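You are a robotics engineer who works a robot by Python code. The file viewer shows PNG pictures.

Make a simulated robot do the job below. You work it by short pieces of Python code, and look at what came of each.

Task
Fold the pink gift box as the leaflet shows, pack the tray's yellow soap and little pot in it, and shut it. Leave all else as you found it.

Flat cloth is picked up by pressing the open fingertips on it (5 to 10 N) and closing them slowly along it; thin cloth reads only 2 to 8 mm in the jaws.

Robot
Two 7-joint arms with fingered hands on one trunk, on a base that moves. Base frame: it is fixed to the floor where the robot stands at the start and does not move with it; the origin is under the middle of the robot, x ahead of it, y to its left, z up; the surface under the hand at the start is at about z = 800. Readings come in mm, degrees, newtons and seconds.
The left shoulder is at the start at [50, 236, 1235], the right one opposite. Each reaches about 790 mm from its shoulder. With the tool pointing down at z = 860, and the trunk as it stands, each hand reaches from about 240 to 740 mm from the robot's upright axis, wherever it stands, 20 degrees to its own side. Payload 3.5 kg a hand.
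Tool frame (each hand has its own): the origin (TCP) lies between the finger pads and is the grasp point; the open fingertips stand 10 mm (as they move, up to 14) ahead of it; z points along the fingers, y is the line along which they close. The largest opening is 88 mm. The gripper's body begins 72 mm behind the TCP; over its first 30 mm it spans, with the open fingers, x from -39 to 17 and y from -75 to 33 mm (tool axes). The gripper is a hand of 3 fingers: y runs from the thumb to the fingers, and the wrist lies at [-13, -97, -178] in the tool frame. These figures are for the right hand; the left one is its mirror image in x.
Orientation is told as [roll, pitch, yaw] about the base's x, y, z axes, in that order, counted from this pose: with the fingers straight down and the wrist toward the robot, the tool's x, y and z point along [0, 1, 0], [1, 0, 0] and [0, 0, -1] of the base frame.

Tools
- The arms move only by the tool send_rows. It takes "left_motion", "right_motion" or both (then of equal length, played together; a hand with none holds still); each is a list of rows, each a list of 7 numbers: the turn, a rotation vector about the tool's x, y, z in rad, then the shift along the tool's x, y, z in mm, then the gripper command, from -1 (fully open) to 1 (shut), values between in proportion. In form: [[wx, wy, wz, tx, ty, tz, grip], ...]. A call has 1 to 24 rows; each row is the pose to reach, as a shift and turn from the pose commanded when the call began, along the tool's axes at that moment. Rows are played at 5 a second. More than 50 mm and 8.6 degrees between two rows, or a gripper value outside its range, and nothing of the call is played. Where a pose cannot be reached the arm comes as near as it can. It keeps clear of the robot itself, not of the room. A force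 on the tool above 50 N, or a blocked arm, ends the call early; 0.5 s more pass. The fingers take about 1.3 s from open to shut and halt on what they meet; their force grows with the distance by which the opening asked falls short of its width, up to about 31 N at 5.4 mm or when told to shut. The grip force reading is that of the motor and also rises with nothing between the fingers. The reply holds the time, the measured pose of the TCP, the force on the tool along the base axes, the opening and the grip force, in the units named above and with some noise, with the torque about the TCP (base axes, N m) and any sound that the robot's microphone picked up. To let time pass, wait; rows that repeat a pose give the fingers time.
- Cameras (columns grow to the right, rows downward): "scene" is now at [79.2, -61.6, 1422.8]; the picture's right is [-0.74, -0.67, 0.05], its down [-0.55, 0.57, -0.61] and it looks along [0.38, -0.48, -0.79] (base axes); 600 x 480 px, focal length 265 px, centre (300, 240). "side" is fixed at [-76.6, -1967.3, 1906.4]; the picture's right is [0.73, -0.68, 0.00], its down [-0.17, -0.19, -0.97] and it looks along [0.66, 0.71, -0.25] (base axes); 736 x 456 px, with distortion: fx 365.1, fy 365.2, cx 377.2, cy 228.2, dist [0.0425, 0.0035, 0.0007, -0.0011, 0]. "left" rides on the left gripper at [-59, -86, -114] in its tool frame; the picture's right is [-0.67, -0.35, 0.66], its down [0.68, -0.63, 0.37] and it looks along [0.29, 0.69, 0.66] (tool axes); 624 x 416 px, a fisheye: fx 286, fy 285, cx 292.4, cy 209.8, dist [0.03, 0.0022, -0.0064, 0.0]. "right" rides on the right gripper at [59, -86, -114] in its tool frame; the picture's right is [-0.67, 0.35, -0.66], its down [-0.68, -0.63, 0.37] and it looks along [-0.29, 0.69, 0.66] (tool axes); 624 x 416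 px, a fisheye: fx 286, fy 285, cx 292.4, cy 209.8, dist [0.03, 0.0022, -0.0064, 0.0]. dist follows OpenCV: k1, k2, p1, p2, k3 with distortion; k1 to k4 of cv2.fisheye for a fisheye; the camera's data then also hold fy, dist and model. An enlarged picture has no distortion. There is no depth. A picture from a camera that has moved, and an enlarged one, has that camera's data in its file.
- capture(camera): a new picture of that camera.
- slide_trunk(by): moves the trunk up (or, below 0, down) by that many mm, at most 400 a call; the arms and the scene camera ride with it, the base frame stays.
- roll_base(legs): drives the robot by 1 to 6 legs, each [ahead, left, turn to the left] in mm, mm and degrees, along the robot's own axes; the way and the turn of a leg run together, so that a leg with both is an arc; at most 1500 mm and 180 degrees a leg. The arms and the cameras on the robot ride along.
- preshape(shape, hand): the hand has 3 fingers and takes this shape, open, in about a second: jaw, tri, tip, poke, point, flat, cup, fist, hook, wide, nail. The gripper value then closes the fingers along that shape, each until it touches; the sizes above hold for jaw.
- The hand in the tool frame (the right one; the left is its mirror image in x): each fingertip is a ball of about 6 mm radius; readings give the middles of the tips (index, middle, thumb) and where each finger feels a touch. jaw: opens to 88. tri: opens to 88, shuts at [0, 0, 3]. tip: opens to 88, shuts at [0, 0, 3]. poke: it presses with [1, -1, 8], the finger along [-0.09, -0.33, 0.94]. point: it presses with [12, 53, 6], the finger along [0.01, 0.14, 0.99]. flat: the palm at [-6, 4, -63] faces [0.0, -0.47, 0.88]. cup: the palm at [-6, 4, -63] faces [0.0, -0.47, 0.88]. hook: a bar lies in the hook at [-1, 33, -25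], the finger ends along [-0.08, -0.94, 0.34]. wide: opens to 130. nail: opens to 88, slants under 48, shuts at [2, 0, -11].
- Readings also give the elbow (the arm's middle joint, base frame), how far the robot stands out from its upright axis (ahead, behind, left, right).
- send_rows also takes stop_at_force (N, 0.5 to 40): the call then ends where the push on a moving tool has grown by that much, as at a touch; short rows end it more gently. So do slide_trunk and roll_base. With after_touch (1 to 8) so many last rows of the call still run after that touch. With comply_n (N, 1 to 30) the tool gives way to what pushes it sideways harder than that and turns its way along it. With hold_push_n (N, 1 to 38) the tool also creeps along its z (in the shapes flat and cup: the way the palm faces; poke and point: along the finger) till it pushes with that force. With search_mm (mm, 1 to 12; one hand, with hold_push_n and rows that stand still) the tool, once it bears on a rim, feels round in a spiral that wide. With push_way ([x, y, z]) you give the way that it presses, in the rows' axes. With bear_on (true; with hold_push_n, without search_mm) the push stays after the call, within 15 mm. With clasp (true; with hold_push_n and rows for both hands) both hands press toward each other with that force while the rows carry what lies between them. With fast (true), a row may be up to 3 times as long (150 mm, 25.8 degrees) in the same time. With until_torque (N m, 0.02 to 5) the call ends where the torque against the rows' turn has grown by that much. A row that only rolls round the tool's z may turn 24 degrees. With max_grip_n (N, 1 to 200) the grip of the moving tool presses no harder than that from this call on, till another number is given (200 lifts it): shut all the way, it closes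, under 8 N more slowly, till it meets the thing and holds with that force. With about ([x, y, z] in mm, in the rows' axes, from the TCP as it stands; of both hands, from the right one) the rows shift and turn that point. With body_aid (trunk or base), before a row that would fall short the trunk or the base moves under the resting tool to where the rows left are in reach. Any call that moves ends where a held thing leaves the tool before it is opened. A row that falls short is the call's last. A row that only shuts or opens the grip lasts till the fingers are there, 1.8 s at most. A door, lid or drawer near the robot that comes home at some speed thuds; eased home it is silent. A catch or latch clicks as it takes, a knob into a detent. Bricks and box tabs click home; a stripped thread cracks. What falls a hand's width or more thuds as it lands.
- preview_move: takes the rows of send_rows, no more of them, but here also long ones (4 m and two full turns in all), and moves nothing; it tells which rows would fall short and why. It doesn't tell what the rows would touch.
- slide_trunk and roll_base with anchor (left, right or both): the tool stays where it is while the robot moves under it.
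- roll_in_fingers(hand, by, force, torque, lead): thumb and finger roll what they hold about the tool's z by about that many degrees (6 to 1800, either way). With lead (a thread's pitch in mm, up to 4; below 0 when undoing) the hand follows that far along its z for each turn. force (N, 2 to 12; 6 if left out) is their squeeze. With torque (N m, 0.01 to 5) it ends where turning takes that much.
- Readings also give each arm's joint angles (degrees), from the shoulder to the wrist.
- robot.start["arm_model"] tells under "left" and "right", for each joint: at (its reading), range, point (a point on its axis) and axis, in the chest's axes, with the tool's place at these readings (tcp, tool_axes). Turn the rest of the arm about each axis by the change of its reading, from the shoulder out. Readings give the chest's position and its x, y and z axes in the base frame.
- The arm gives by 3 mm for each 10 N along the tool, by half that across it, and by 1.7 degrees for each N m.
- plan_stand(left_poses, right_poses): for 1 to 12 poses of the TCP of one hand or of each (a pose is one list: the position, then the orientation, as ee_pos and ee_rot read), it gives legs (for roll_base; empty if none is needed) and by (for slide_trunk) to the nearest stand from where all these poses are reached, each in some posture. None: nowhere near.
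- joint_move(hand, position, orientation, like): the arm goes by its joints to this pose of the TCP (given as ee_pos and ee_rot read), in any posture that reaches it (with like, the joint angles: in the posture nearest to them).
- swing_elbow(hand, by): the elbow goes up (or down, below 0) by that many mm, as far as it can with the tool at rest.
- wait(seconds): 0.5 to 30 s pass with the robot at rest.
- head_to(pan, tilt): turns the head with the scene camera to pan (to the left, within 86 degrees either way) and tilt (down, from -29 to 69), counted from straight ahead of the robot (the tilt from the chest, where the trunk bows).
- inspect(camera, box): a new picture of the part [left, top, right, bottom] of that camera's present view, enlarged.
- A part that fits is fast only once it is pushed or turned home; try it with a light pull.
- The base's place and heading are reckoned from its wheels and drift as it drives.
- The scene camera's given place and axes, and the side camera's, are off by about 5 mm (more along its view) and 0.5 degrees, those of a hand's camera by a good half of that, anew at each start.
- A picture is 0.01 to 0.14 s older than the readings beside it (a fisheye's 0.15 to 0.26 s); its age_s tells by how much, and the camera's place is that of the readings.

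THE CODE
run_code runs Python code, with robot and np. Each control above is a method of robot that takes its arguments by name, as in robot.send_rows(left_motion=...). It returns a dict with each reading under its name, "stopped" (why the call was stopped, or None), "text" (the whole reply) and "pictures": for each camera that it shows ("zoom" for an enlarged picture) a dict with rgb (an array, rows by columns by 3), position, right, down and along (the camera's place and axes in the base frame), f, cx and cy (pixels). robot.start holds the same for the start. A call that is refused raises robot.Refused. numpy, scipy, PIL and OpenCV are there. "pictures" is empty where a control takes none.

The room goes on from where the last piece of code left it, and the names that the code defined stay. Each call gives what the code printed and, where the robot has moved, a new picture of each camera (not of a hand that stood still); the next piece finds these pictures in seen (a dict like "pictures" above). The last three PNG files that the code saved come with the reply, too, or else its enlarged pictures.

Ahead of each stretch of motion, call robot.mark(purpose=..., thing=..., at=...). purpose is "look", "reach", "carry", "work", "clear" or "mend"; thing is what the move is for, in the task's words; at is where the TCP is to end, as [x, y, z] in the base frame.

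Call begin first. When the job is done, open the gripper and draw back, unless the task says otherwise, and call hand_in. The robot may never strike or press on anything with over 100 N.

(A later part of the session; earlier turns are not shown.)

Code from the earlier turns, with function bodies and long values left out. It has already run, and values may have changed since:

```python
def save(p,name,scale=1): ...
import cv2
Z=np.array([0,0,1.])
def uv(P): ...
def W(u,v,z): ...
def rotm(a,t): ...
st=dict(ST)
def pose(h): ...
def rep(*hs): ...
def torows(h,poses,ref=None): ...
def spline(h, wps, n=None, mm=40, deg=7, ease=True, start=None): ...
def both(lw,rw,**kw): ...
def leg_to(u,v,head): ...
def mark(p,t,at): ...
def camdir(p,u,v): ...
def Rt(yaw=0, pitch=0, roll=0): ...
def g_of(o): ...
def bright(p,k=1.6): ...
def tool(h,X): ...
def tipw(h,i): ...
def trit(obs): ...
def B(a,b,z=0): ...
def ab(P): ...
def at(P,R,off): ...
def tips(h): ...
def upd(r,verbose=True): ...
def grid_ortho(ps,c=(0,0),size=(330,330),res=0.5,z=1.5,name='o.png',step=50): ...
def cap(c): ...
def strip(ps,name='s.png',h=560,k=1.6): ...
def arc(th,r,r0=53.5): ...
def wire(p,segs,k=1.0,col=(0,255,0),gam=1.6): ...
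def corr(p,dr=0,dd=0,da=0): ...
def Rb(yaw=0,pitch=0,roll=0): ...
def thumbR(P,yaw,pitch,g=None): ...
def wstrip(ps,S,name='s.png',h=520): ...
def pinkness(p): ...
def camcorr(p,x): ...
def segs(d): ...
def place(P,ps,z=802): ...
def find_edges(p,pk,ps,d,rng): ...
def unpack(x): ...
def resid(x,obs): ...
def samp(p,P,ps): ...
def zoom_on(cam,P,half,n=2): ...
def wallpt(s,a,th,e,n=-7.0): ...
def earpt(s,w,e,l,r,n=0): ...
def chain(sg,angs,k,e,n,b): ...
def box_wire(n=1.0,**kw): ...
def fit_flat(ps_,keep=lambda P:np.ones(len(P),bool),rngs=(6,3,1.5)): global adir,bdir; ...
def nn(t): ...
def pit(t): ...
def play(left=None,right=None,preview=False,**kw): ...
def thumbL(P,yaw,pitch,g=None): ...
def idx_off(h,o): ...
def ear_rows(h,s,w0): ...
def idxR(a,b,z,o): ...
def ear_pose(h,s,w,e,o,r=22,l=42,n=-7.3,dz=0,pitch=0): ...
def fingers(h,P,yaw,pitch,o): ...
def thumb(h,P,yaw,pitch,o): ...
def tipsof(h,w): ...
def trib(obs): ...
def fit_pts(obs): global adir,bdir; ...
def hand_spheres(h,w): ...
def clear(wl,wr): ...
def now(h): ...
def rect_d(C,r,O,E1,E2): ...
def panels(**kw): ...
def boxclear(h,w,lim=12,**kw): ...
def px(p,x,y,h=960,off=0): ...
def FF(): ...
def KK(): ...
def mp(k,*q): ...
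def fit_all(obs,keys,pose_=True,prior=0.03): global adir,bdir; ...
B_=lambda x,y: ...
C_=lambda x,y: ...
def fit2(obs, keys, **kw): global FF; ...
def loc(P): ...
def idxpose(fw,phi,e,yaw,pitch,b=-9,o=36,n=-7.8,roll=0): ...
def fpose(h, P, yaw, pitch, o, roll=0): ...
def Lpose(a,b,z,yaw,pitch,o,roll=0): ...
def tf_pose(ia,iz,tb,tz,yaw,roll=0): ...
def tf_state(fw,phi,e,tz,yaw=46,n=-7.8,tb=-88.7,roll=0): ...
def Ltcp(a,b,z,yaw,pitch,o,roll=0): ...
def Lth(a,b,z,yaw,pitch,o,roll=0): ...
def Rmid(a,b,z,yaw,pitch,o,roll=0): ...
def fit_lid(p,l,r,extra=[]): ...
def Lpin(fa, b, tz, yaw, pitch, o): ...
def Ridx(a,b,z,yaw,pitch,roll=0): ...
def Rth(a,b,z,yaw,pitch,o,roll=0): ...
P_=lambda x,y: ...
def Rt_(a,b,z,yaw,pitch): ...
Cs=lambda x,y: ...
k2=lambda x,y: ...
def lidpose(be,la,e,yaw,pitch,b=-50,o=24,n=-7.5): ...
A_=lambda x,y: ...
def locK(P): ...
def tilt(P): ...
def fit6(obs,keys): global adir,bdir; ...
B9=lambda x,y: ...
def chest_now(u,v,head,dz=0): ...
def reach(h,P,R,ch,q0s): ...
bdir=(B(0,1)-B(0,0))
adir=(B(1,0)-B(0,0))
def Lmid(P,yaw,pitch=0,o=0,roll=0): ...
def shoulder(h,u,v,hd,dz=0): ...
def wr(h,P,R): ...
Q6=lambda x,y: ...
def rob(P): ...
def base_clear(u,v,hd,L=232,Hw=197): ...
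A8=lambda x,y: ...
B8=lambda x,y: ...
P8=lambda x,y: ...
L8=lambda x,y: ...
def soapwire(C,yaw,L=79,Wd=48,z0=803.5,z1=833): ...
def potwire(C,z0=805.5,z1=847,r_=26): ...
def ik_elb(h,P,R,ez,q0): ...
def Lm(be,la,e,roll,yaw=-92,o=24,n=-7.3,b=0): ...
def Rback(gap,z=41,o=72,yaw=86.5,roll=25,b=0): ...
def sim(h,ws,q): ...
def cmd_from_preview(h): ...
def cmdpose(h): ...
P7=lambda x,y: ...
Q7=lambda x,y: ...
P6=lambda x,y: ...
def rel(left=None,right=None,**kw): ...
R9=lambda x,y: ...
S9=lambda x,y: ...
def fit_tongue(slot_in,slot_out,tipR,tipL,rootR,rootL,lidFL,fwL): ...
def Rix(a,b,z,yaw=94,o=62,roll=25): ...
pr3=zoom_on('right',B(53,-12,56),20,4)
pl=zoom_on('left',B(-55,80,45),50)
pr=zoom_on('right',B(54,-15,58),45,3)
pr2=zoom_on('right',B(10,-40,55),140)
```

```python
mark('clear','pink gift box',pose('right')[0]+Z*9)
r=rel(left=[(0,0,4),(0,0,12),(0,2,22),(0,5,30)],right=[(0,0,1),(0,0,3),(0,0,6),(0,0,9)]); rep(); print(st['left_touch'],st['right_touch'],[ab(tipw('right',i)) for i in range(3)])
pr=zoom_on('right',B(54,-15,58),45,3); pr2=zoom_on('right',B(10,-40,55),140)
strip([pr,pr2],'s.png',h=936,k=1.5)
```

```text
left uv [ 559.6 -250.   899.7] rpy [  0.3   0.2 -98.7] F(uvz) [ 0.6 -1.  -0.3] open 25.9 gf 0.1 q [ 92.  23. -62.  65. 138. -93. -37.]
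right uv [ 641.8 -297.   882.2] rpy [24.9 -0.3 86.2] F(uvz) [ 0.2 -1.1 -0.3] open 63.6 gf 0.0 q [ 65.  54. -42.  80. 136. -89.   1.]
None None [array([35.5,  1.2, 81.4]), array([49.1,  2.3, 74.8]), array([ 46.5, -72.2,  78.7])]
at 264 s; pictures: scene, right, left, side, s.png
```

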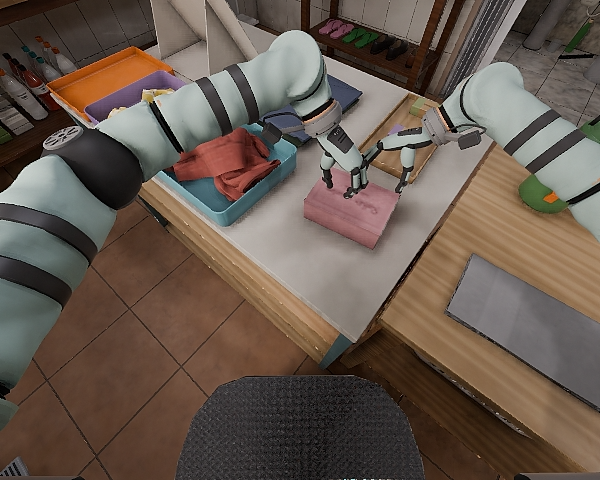

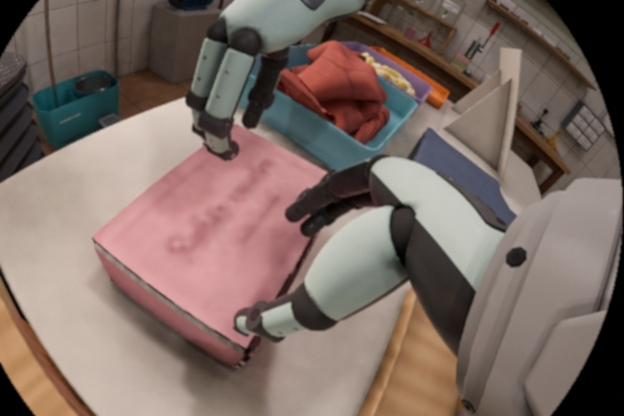

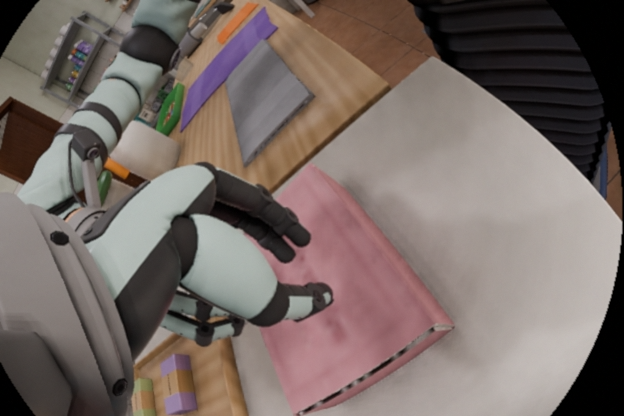

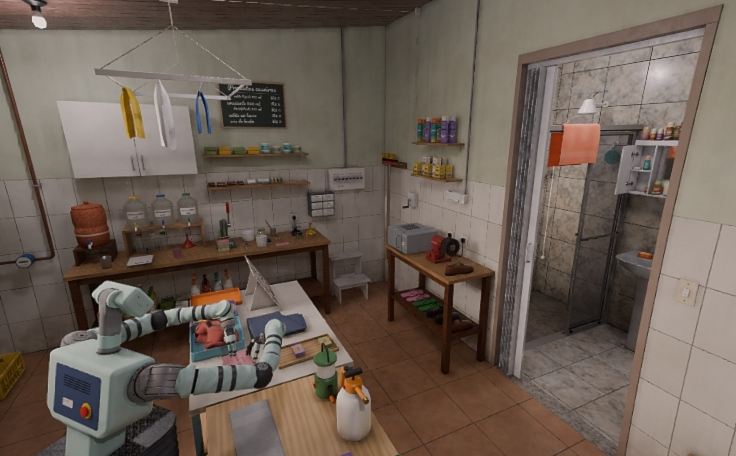

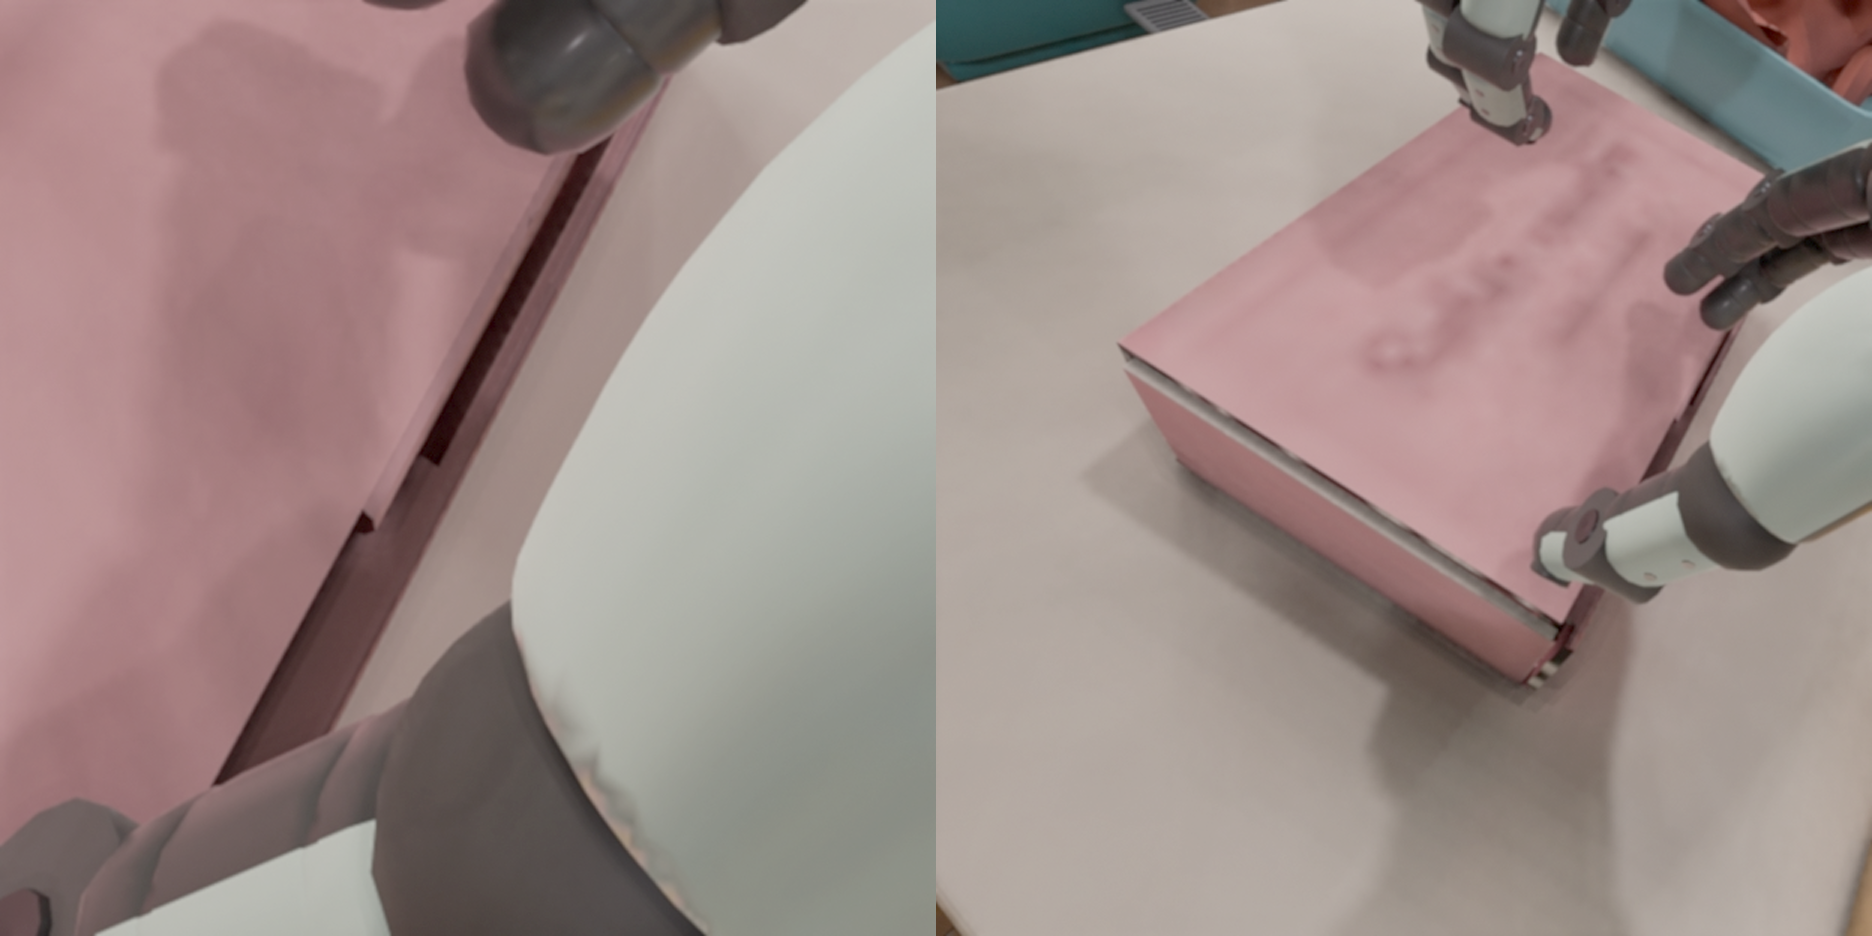

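```python
prev_pr=pr
lw,rw=both([(pose('left')[0]+Z*45+bdir*20,pose('left')[1],g_of(55)),(W(480,-130,985),Rt(-80,0),-1)],[(pose('right')[0]+Z*45-bdir*15,pose('right')[1],g_of(76)),(W(645,-410,975),Rt(92,18),-1)],mm=32)
for h,ws in(('left',lw),('right',rw)):
    o_=sim(h,ws,np.array(st[h+'_joint angles'])); print(h,[E.round().tolist() for q,E in o_[::2]],o_[-1][0].round(),o_[-1][1].round())
print([clear(a,b)[0] for a,b in zip(lw,rw)])
t=play(left=lw,right=rw,preview=True)
if 'every row is in reach' in t:
    mark('clear','pink gift box',rw[-1][0])
    r=play(left=lw,right=rw); rep(); print(uv(st['right_elbow']))
    pa=zoom_on('right',B(50,-20,56),45,3)
    r=upd(robot.wait(seconds=5))
    pb_=zoom_on('right',B(50,-20,56),45,3); pz=zoom_on('scene',B(0,0,30),50); pl=zoom_on('left',B(0,60,40),70)
    strip([pa,pb_],'s.png',h=900,k=1.5); strip([pz,pl],'s2.png',h=800,k=1.3)
```

```text
left [[277.0, -88.0, 1072.0], [269.0, -77.0, 1091.0], [246.0, -54.0, 1101.0], [212.0, -27.0, 1105.0]] [  93.   45.  -58.   75.  155. -107.  -33.] [ 195.  -16. 1106.]
right [[639.0, -640.0, 1025.0], [640.0, -675.0, 1041.0], [627.0, -739.0, 1052.0], [599.0, -804.0, 1071.0]] [ 26.  89.  -7. 121. 121. -49.  -6.] [ 581. -830. 1085.]
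[43, 44, 55, 76, 107, 143, 182, 218]
every row is in reach
left uv [ 479.6 -128.5  984.3] rpy [  0.   -0.2 -97.6] F(uvz) [ 0.2 -0.2 -0.6] open 82.6 gf 0.1 q [  92.   45.  -58.   76.  155. -107.  -34.]
right uv [ 645.5 -410.1  974. ] rpy [ -0.1 -17.8  74.7] F(uvz) [-0.4 -0.2 -0.9] open 86.2 gf 0.2 q [ 27.  88.  -7. 122. 120. -51.  -4.]
[ 582.7 -831.3 1084.2]
  * left_mean force [0.06, 0.1, -0.11]
  * right_mean force [0.05, -0.12, -0.12]
at 271 s; pictures: scene, right, left, side, s.png, s2.png
```

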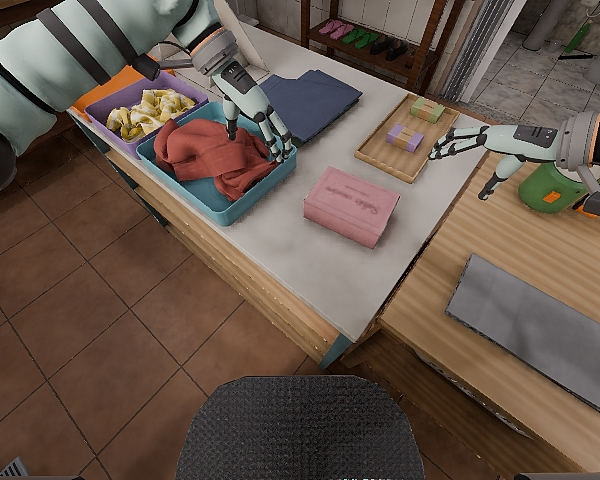

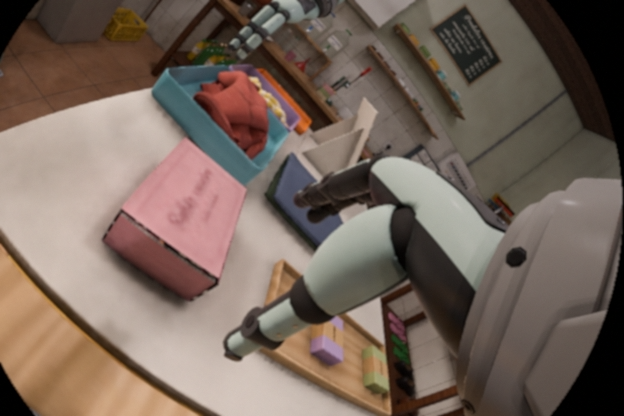

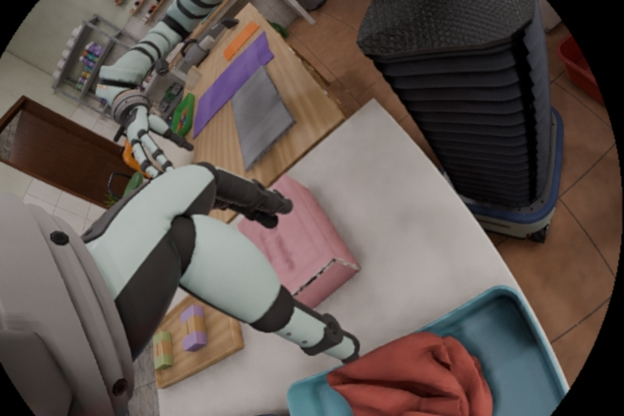

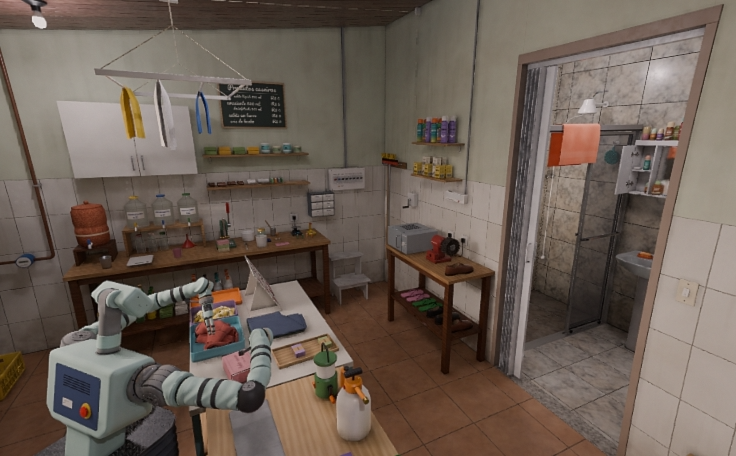

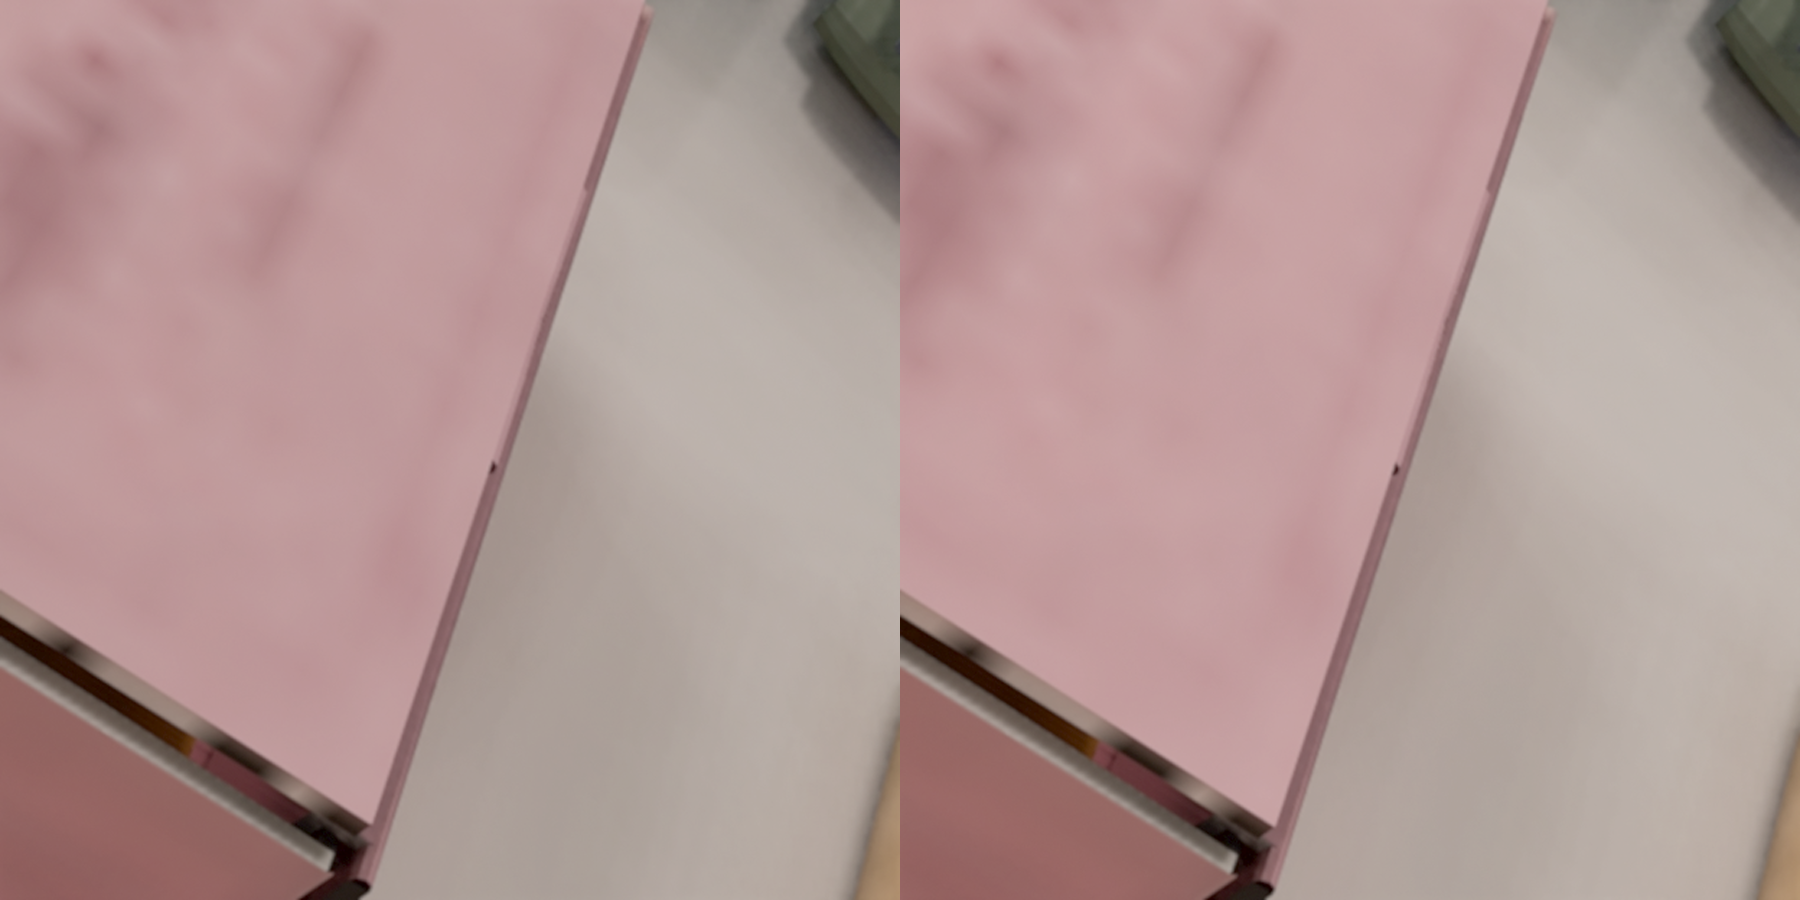

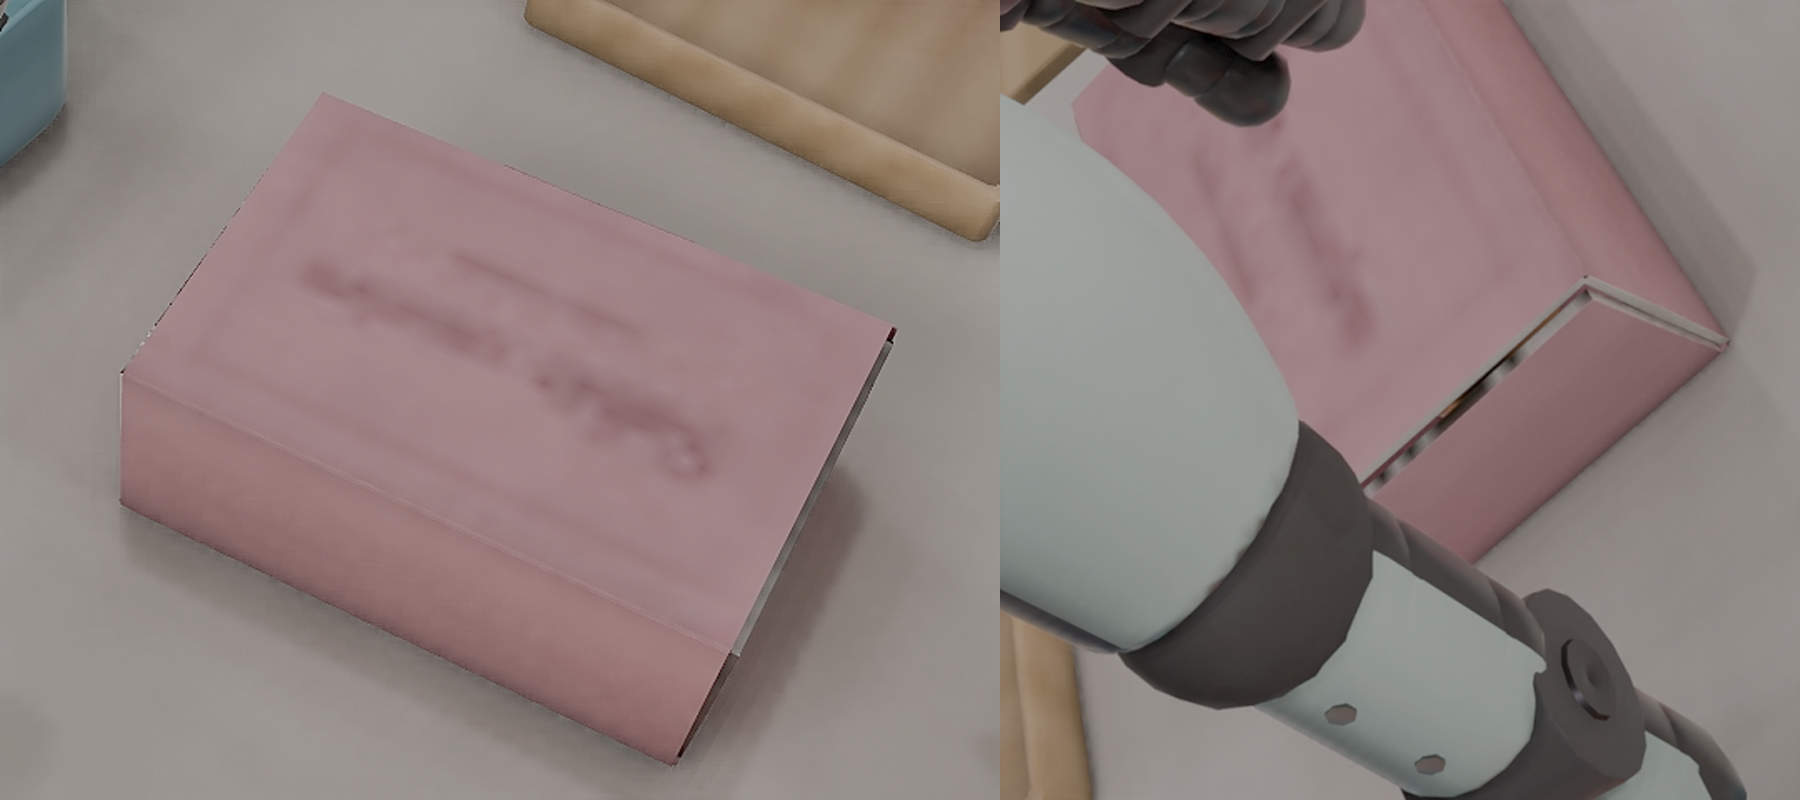

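```python
pe=zoom_on('right',B(0,-81,50),75,3)
s0=robot.start['pictures']['side']['rgb']; s1=cap('side')['rgb']
crop=lambda im:cv2.resize(np.ascontiguousarray(im[245:456,170:450]),None,fx=3.3,fy=3.3,interpolation=cv2.INTER_CUBIC)
save(np.hstack([crop(s0),crop(s1)]),'s2.png'); strip([pe],'s.png',h=1248,k=1.5)
```

```text
at 271 s; pictures: s2.png, s.png
```

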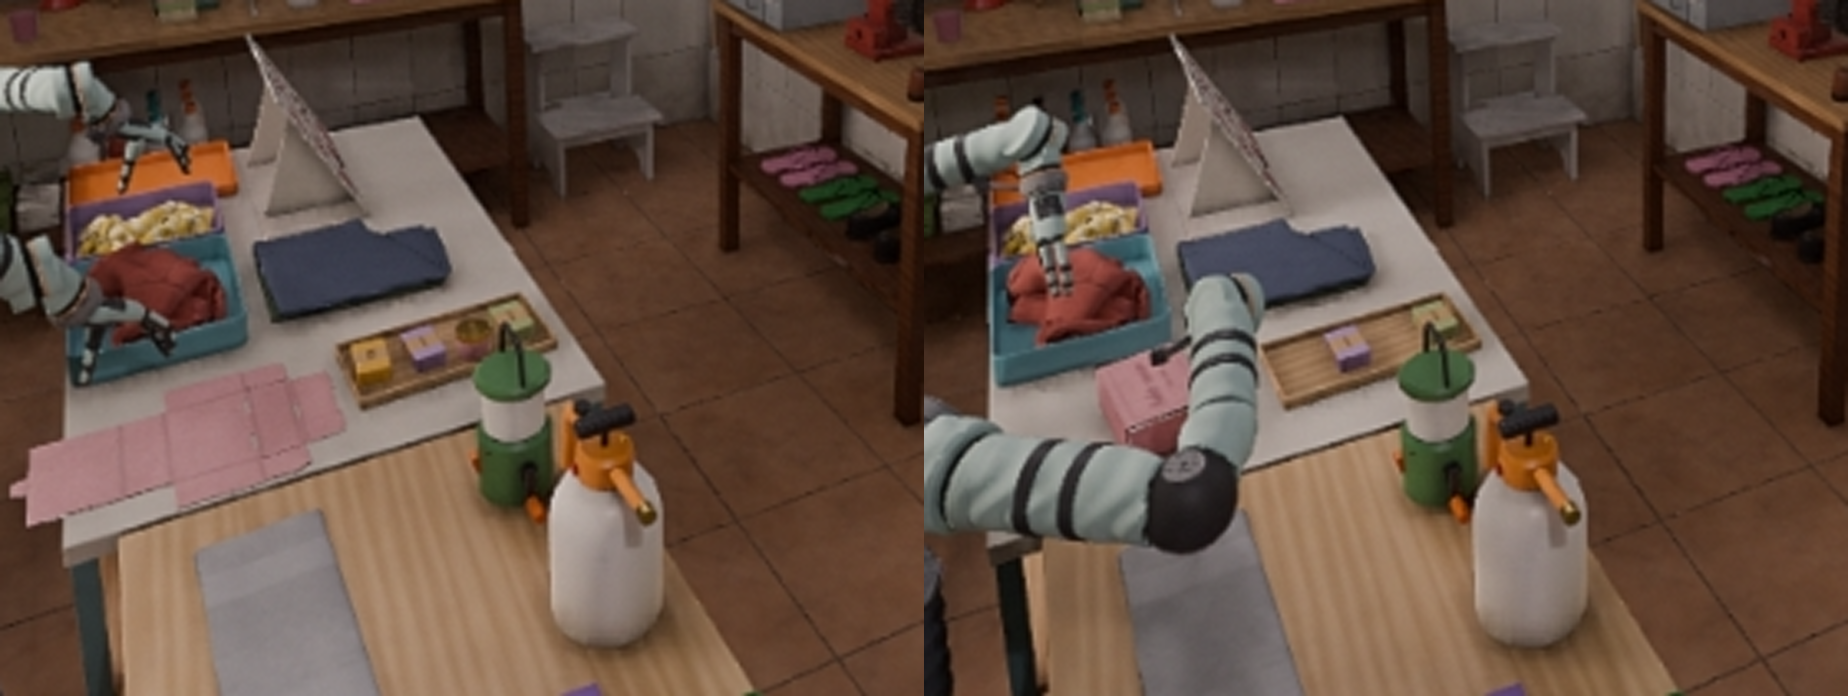

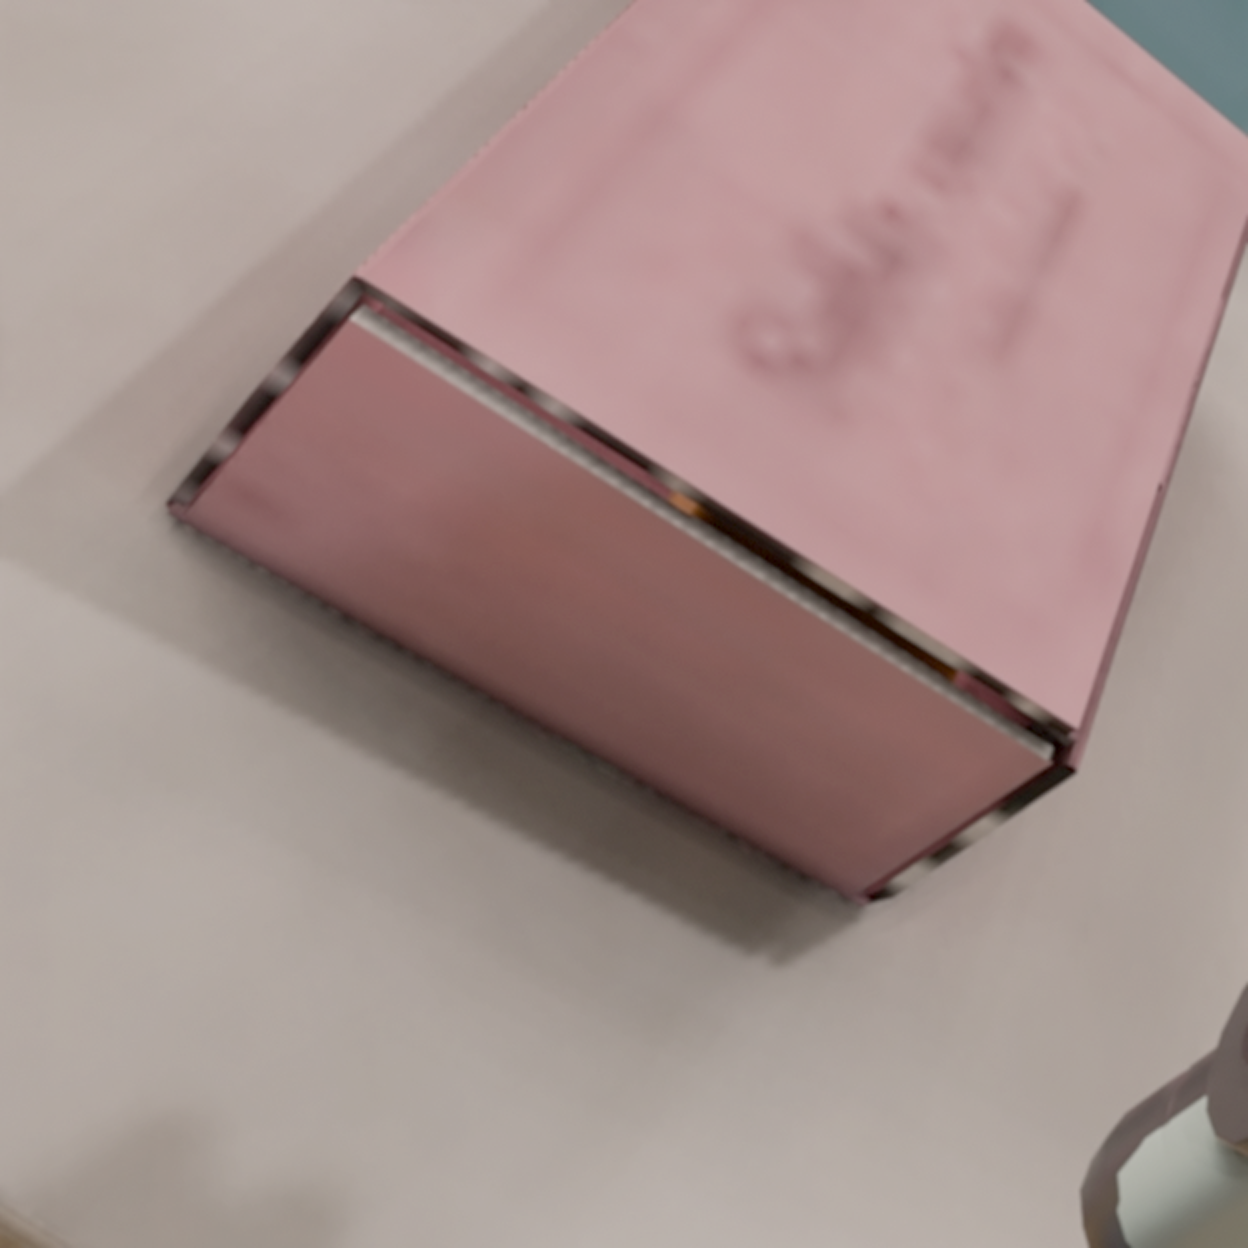

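Request:
hand_in()

```text
Handed in.
```

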